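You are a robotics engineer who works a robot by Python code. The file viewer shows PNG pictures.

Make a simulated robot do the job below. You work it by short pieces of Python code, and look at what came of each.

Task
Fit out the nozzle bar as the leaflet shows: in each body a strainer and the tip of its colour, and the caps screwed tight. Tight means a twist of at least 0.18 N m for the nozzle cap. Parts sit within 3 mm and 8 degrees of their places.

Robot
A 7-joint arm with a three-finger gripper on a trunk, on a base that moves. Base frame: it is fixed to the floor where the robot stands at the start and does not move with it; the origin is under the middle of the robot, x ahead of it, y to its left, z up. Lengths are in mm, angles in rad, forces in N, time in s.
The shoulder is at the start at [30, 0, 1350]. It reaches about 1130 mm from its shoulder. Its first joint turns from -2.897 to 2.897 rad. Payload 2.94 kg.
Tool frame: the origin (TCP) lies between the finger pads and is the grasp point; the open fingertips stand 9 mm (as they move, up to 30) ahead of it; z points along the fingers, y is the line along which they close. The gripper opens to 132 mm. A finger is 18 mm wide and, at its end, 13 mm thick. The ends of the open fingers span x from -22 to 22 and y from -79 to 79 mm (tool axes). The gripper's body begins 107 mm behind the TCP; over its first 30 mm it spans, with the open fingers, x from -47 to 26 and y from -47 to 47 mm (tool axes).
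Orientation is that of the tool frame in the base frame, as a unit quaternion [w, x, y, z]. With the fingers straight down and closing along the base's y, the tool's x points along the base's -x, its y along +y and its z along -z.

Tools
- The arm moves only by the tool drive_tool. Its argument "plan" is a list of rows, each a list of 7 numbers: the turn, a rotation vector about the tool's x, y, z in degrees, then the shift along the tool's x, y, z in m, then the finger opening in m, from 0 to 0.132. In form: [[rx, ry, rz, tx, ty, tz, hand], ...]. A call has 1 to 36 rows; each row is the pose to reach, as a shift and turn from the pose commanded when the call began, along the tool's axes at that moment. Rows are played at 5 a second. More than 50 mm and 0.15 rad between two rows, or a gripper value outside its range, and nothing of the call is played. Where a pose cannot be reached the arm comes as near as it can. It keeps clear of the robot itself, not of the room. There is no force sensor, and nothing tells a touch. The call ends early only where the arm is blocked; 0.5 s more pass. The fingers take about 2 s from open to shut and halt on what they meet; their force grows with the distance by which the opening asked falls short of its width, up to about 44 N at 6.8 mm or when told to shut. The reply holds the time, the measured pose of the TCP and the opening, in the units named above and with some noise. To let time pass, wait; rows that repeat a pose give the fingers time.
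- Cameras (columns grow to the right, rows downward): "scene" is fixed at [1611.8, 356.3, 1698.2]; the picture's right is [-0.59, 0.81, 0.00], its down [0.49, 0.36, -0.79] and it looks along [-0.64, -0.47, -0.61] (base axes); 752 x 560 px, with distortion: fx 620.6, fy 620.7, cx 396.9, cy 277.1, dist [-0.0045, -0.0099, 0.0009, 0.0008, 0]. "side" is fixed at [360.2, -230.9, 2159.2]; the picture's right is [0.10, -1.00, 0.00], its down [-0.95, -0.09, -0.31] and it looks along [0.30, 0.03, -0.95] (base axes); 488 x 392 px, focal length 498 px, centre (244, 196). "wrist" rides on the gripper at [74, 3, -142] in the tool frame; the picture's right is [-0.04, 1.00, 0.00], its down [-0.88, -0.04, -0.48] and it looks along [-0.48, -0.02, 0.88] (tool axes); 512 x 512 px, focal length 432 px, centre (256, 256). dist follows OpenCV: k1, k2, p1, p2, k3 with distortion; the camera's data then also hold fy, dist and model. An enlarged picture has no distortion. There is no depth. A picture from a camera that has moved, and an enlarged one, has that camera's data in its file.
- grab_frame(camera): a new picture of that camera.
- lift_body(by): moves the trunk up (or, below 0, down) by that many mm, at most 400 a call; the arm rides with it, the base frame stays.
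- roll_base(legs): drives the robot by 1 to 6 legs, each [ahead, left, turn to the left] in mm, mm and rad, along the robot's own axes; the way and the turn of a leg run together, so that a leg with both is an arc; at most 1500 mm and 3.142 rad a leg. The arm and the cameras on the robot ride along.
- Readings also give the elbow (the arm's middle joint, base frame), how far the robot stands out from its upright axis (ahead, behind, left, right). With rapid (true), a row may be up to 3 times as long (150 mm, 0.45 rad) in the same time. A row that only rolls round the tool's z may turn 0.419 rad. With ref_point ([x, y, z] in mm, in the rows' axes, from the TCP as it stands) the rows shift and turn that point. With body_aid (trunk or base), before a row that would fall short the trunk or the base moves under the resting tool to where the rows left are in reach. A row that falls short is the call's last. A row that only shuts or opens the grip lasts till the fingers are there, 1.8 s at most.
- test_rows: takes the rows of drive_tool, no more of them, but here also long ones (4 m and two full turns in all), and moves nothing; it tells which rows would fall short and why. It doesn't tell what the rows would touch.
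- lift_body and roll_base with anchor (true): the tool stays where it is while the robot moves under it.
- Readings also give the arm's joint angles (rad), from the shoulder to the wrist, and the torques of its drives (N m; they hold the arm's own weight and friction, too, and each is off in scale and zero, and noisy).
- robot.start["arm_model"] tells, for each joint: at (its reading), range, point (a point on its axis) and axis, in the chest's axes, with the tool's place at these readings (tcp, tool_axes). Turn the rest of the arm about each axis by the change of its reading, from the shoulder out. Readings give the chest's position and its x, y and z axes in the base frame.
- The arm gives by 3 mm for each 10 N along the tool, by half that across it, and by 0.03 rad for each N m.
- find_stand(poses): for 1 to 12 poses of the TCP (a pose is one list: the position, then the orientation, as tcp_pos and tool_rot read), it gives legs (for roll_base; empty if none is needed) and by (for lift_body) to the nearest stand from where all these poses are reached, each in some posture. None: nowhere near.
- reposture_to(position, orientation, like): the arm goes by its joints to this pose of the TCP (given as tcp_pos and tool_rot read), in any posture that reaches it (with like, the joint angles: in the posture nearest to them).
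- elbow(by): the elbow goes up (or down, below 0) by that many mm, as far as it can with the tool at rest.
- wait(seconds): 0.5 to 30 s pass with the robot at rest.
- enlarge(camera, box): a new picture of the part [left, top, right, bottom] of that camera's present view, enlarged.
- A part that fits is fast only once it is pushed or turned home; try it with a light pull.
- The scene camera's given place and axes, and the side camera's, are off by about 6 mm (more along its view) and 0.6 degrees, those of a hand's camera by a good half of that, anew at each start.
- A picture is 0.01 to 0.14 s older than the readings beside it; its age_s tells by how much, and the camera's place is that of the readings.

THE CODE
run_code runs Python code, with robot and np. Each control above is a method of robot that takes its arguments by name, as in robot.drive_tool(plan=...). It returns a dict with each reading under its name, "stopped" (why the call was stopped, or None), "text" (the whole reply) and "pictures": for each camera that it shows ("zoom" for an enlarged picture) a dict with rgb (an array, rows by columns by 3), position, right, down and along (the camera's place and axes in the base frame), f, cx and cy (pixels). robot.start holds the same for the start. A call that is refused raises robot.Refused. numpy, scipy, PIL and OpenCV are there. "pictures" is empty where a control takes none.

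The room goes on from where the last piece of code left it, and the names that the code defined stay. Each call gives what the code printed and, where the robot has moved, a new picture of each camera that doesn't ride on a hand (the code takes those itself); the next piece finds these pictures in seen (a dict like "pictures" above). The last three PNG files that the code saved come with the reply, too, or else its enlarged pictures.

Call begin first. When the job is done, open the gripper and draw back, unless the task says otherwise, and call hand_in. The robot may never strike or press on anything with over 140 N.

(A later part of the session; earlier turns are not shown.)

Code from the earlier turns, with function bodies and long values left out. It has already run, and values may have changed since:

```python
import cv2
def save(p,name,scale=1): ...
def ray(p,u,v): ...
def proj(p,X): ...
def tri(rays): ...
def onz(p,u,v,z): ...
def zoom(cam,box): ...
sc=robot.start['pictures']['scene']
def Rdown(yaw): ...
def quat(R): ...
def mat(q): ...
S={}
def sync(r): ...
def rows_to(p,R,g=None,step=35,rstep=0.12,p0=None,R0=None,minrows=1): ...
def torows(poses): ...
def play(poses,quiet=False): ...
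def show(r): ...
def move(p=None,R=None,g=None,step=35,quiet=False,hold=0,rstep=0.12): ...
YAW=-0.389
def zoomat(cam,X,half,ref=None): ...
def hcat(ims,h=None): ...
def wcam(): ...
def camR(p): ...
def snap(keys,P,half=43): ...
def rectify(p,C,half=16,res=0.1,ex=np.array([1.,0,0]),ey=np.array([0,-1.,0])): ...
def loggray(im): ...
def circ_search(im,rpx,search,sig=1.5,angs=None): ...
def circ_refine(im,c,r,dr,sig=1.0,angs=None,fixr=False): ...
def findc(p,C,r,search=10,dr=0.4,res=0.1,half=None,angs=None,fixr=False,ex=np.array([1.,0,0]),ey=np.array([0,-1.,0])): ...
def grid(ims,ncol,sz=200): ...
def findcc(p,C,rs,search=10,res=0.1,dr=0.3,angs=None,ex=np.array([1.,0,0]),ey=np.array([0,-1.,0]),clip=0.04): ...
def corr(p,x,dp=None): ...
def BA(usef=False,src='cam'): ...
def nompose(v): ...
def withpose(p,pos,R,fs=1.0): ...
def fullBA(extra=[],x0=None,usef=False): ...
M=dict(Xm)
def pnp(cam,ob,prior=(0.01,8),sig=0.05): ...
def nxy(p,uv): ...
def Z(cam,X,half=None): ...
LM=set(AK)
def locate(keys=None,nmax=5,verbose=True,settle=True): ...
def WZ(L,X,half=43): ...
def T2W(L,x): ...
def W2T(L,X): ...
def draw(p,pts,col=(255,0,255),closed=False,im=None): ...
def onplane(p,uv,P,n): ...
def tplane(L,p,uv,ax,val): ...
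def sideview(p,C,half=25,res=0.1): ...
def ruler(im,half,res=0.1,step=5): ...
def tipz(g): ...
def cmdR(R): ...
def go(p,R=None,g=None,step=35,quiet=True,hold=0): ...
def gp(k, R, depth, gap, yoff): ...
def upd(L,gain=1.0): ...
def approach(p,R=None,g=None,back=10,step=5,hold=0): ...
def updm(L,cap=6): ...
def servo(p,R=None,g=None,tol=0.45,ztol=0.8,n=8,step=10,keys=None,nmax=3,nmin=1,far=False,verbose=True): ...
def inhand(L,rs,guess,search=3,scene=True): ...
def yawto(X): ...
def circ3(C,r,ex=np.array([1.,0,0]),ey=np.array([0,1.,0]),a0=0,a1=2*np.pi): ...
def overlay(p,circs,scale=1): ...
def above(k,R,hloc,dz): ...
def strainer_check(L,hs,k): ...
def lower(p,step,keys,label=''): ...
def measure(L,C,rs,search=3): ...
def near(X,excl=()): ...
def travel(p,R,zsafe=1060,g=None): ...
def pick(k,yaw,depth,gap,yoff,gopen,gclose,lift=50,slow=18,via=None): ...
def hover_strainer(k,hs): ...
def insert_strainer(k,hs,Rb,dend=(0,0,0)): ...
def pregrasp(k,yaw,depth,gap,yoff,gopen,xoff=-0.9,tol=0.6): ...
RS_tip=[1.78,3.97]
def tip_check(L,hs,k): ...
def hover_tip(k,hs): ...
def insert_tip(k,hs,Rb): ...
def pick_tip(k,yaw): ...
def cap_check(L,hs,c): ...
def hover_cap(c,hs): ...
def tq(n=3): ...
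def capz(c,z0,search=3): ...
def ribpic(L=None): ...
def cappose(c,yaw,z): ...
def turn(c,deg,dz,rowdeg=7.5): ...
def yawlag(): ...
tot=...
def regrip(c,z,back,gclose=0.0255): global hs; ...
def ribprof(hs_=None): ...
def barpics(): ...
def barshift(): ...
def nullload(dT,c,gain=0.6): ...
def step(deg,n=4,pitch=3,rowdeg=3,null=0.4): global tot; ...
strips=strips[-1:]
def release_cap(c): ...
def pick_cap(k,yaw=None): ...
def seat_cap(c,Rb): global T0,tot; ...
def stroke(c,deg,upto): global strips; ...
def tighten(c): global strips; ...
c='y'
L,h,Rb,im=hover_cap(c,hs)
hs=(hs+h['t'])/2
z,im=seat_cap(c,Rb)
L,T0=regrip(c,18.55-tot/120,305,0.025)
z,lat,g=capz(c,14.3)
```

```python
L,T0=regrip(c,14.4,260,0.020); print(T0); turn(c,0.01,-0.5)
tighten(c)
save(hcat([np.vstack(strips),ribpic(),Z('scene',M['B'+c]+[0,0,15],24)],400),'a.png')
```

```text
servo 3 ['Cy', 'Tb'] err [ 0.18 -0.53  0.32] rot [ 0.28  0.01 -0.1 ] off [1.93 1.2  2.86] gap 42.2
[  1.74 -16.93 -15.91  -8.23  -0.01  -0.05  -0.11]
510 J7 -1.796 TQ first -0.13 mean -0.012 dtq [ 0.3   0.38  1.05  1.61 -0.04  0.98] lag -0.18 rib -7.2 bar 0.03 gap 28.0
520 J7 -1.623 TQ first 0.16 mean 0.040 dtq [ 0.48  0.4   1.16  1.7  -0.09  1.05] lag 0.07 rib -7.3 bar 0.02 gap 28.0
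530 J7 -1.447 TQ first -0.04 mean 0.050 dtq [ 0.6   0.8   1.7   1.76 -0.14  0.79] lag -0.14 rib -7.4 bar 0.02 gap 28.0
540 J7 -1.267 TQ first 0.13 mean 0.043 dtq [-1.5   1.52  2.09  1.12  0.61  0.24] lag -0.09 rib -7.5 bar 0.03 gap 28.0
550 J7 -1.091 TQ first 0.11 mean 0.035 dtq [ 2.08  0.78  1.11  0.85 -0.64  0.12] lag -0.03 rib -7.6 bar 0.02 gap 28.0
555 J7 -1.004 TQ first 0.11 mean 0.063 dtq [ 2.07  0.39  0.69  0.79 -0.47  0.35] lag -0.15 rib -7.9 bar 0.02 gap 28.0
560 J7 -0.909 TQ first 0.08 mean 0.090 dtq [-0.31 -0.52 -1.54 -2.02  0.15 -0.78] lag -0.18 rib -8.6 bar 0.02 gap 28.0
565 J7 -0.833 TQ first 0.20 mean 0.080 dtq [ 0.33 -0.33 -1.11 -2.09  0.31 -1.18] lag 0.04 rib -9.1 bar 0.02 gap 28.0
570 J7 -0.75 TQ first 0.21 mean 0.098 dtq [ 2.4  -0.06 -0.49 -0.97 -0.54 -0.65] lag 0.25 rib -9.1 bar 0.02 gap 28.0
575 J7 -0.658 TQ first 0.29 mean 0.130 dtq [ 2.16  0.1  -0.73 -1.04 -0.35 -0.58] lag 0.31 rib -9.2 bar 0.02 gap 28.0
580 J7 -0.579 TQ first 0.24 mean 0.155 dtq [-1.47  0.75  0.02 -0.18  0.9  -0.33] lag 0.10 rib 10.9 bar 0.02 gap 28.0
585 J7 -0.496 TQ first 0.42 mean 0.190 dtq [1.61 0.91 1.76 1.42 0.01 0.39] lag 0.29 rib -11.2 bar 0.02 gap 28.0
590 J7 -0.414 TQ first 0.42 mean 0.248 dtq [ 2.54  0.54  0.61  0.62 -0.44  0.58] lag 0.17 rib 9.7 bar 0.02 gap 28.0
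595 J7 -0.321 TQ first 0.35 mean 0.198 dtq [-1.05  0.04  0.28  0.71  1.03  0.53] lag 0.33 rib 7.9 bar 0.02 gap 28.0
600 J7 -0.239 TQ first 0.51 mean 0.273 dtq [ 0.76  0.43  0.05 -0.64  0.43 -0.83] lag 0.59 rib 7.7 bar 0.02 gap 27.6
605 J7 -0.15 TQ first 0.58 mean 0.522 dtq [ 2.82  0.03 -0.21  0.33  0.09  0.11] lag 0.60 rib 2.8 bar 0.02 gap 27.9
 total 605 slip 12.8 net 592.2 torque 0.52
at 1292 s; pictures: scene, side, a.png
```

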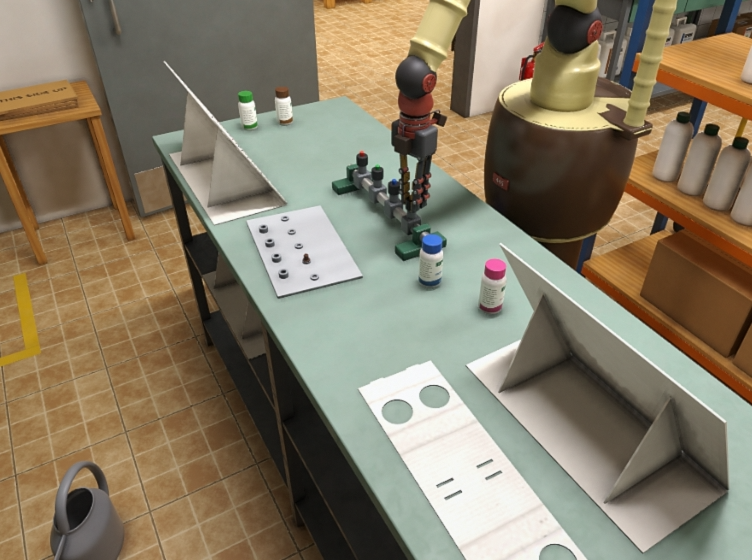

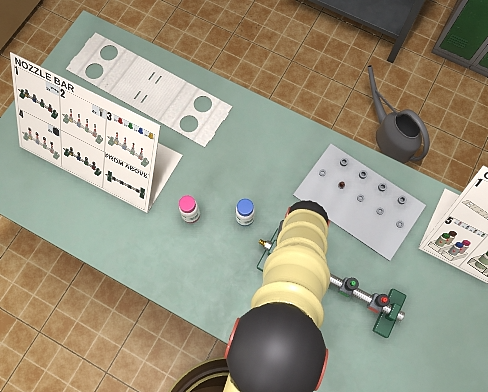

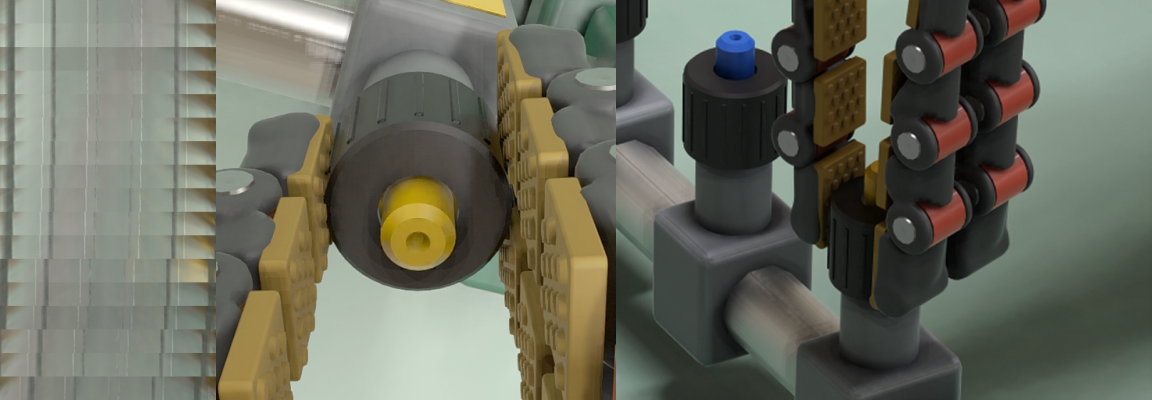

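```python
LM.discard('C'+c)
im=release_cap(c)
go([S['pd'][0],S['pd'][1],1080],step=20)
go([560,-434,1085],Rdown(YAW),g=0.132,hold=6)
L=locate(nmax=5)
for q in 'ybgr':
    X,pw,ps=measure(L,M['T'+q],RS_tip); z,lat,g=capz(q,14); print(q,'tip vs body',X-M['B'+q],'cap top %.2f lat %.2f'%(z,lat))
save(hcat([L['w'],Z('scene',[570,-434,965],50)],600),'a.png')
go([500,-420,1200],step=30)
robot.wait(seconds=3)
now=robot.grab_frame(camera='scene')['pictures']['scene']
d=np.abs(cv2.GaussianBlur(now['rgb'],(3,3),0).astype(int)-cv2.GaussianBlur(sc['rgb'],(3,3),0).astype(int)).max(-1)
save(np.clip(d*3,0,255).astype(np.uint8),'b.png')
print(barshift(),[round(capz(q,14)[0],2) for q in 'ybgr'])
save(hcat([Z('scene',[570,-434,940],58),Z('scene',[800,-500,880],55)],480),'c.png')
```

```text
loc ['Tb'] res 0.0 tcp [ 614.76 -323.86 1034.54] vs cmd [0.95 1.07 2.96] rot vs cmd [ 0.15  0.09 -0.08] gap 43.6
 measure [ 616.11 -323.49  988.13] gap [0.03, 0.03] q 0.98 0.43 s 0.999
 tip top vs body [-0.07 -0.17 24.13] cap top 13.90 lat 0.03
loc ['Tg', 'Tb', 'Tr', 'brown'] res 0.139 tcp [ 557.67 -435.17 1083.17] vs cmd [-0.6   0.38  1.04] rot vs cmd [ 0.15 -0.32 -0.03] gap 132.1
 measure [ 614.47 -324.04  987.2 ] gap [0.41, 0.41] q 0.30 0.45 s 1.035
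y tip vs body [-1.72 -0.72 23.21] cap top 14.07 lat 0.03
 measure [ 585.21 -397.3   988.07] gap [0.1, 0.1] q 1.00 0.55 s 1.001
b tip vs body [-0.04 -0.21 24.14] cap top 14.03 lat 0.06
 measure [ 554.47 -470.87  988.35] gap [0.05, 0.05] q 0.98 0.58 s 0.996
g tip vs body [ 0.17  0.01 24.39] cap top 14.06 lat 0.03
 measure [ 523.44 -545.16  988.38] gap [0.11, 0.11] q 0.99 0.58 s 0.999
r tip vs body [ 0.09 -0.48 24.4 ] cap top 14.10 lat 0.25
[ 0.    0.02 -0.01  0.01] [np.float64(13.99), np.float64(14.09), np.float64(14.26), np.float64(14.04)]
at 1307 s; pictures: scene, side, a.png, b.png, c.png
```

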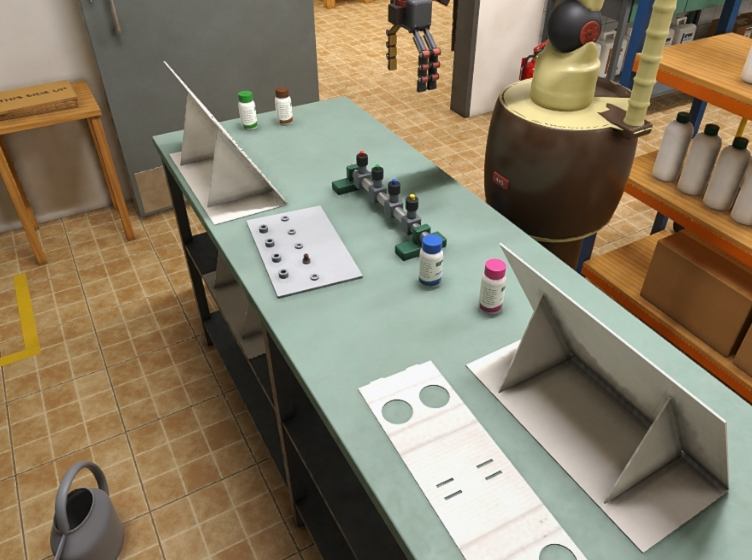

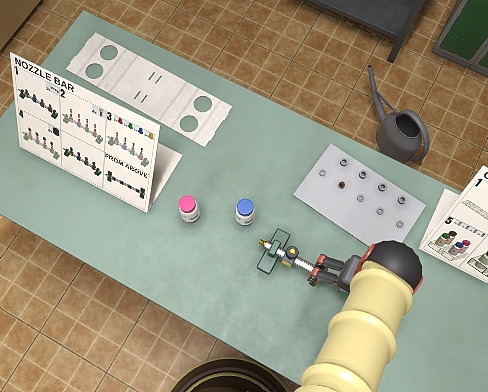

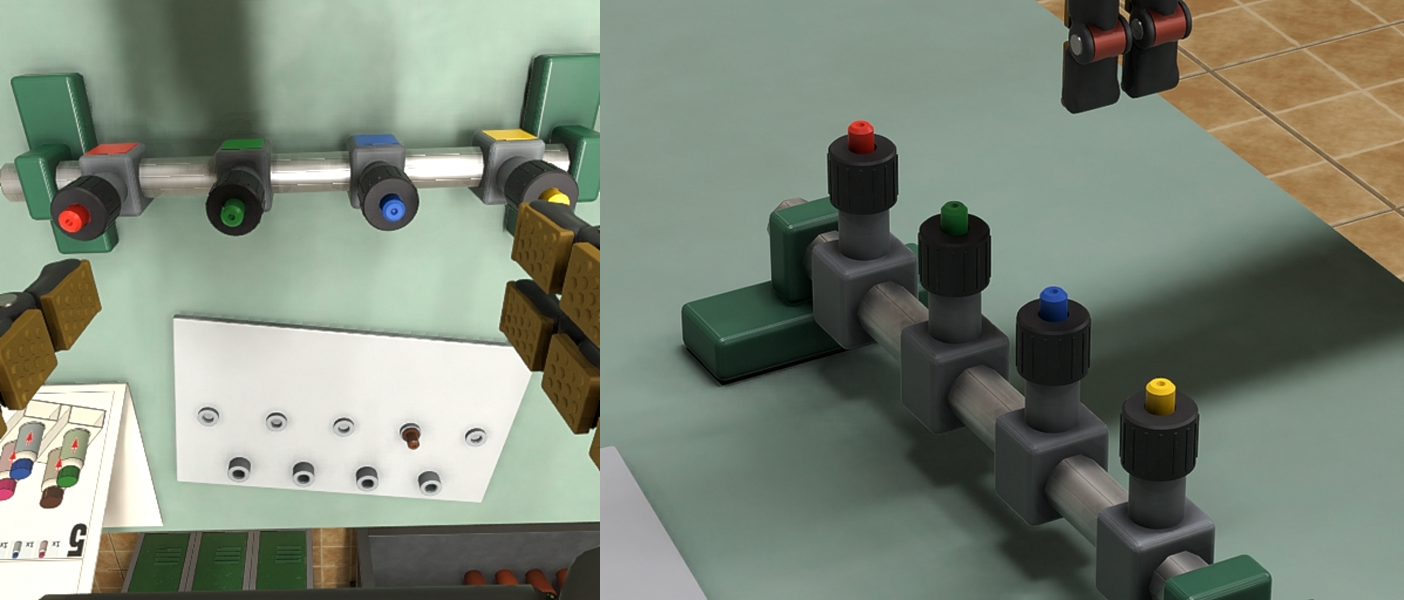

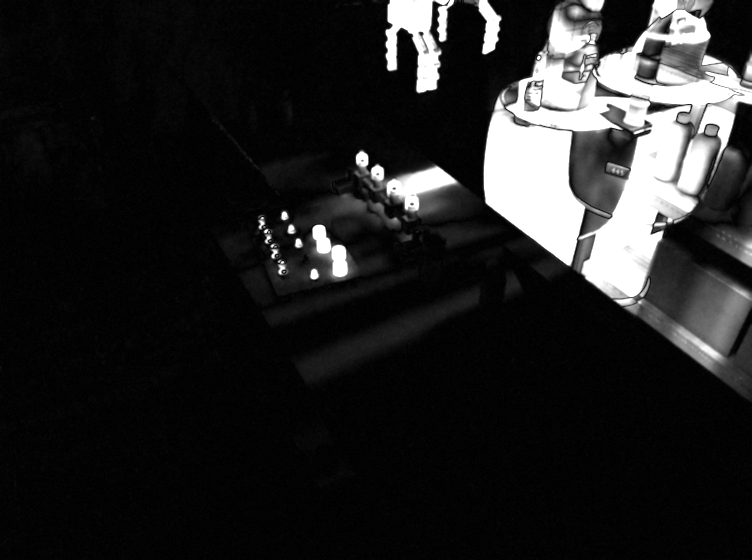

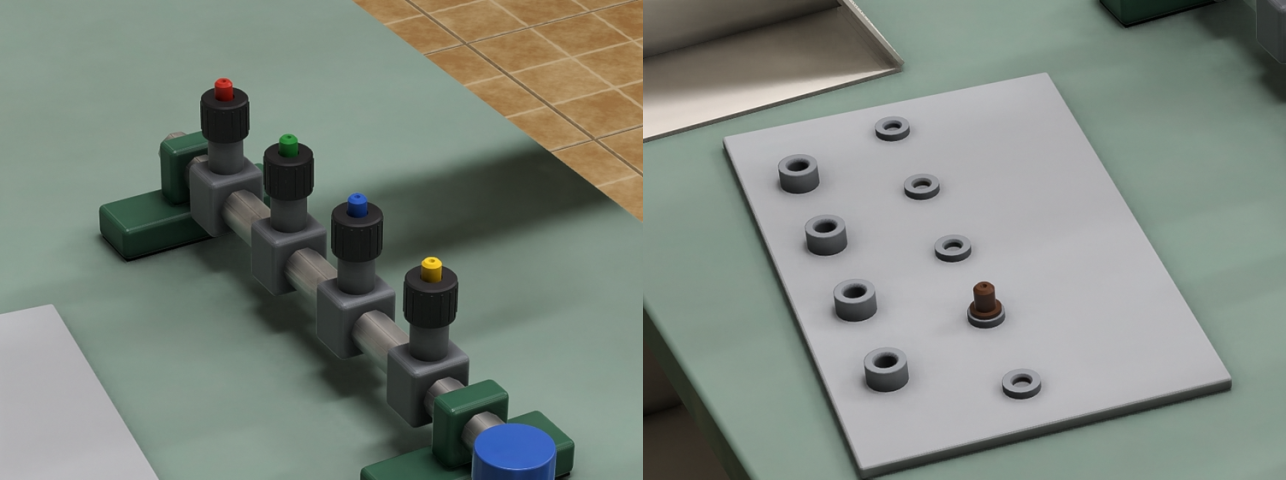

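```python
gm=lambda im:(255*(im/255.)**0.7).astype(np.uint8)
A={q:Z('scene',M['B'+q]+[0,0,24.5],24) for q in 'rgby'}
r=robot.wait(seconds=30)
B_={q:Z('scene',M['B'+q]+[0,0,24.5],24) for q in 'rgby'}
def band(p,q):
    B=M['B'+q]; a=yawto(B)+np.radians(np.arange(-60,60.01,0.25)); d=np.arange(-5,9,0.25)[::-1]
    X=np.stack(np.broadcast_arrays(B[0]+14.7*np.cos(a)[None],B[1]+14.7*np.sin(a)[None],B[2]+d[:,None]),-1); uv=proj(p,X)-0.5
    im=cv2.remap(p['rgb'],uv[...,0].astype(np.float32),uv[...,1].astype(np.float32),cv2.INTER_LINEAR)
    return np.clip(im.astype(float)*3.5,0,255).astype(np.uint8)
save(np.vstack([np.vstack([band(A[q],q),band(B_[q],q),np.full((6,481,3),255,np.uint8)]) for q in 'rgby']),'a.png',1.3)
save(hcat([gm(B_['r']['rgb'])],450),'b.png')
print(r['text'])
```

```text
clock: 1336.6
tcp_pos: [500.0, -423.8, 1198.4]
tool_rot: [0.002, 0.194, 0.981, 0.002]
finger_gap: 132.1
joint angles: [0.127, -0.162, 0.496, 1.869, 0.007, 0.934, -0.127]
joint torques: [1.92, -10.92, -14.16, -11.79, 0.21, -0.09, -0.11]
elbow: [182.7, -245.9, 1681.0]
trunk travel left (down, up): [-324.0, 216.0]
robot x, y, heading: [89.5, -197.3, -0.387]
stands out: [520.0, 285.0, 270.0, 270.0]
chest position: [92.4, -201.0, 1260.2]
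chest axes: [[0.9263, -0.3767, -0.003], [0.3767, 0.9263, -0.0006], [0.003, -0.0006, 1.0]]
at 1337 s; pictures: scene, side, a.png, b.png
```

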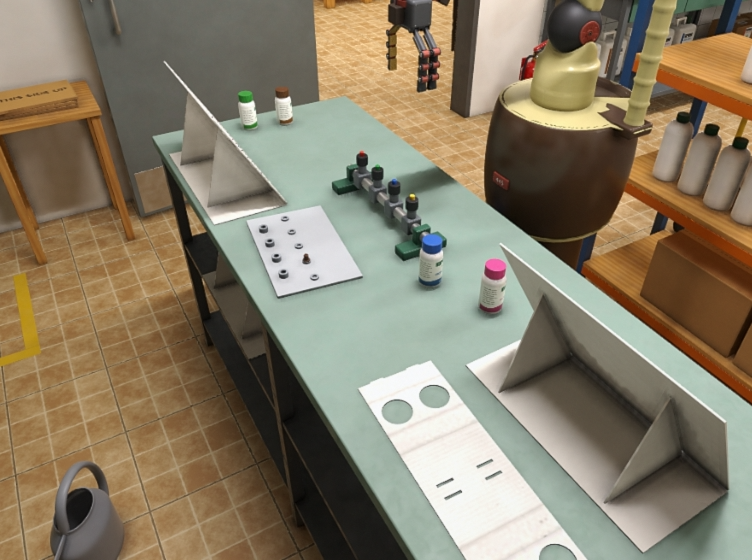

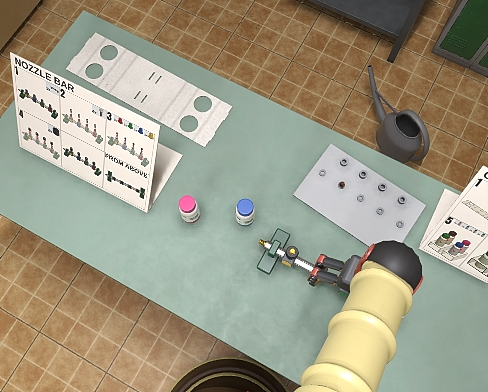

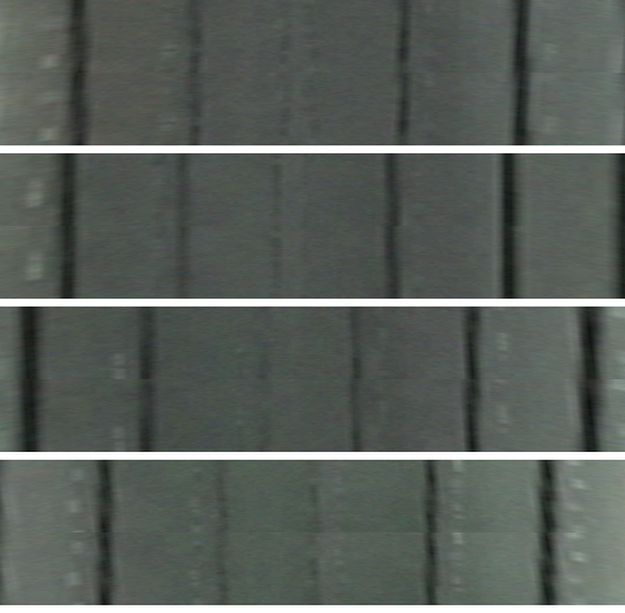

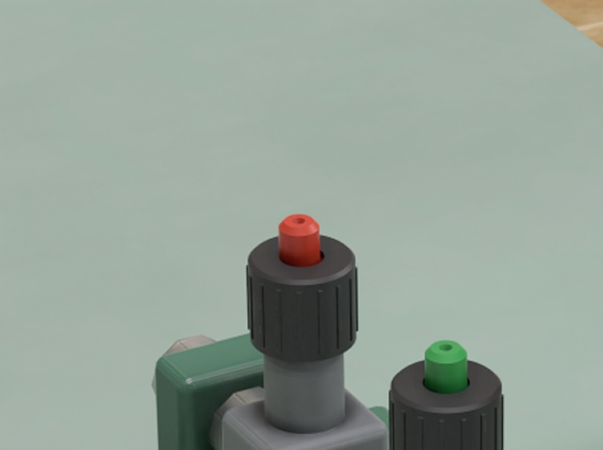

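Request:
hand_in()

```text
Handed in.
```

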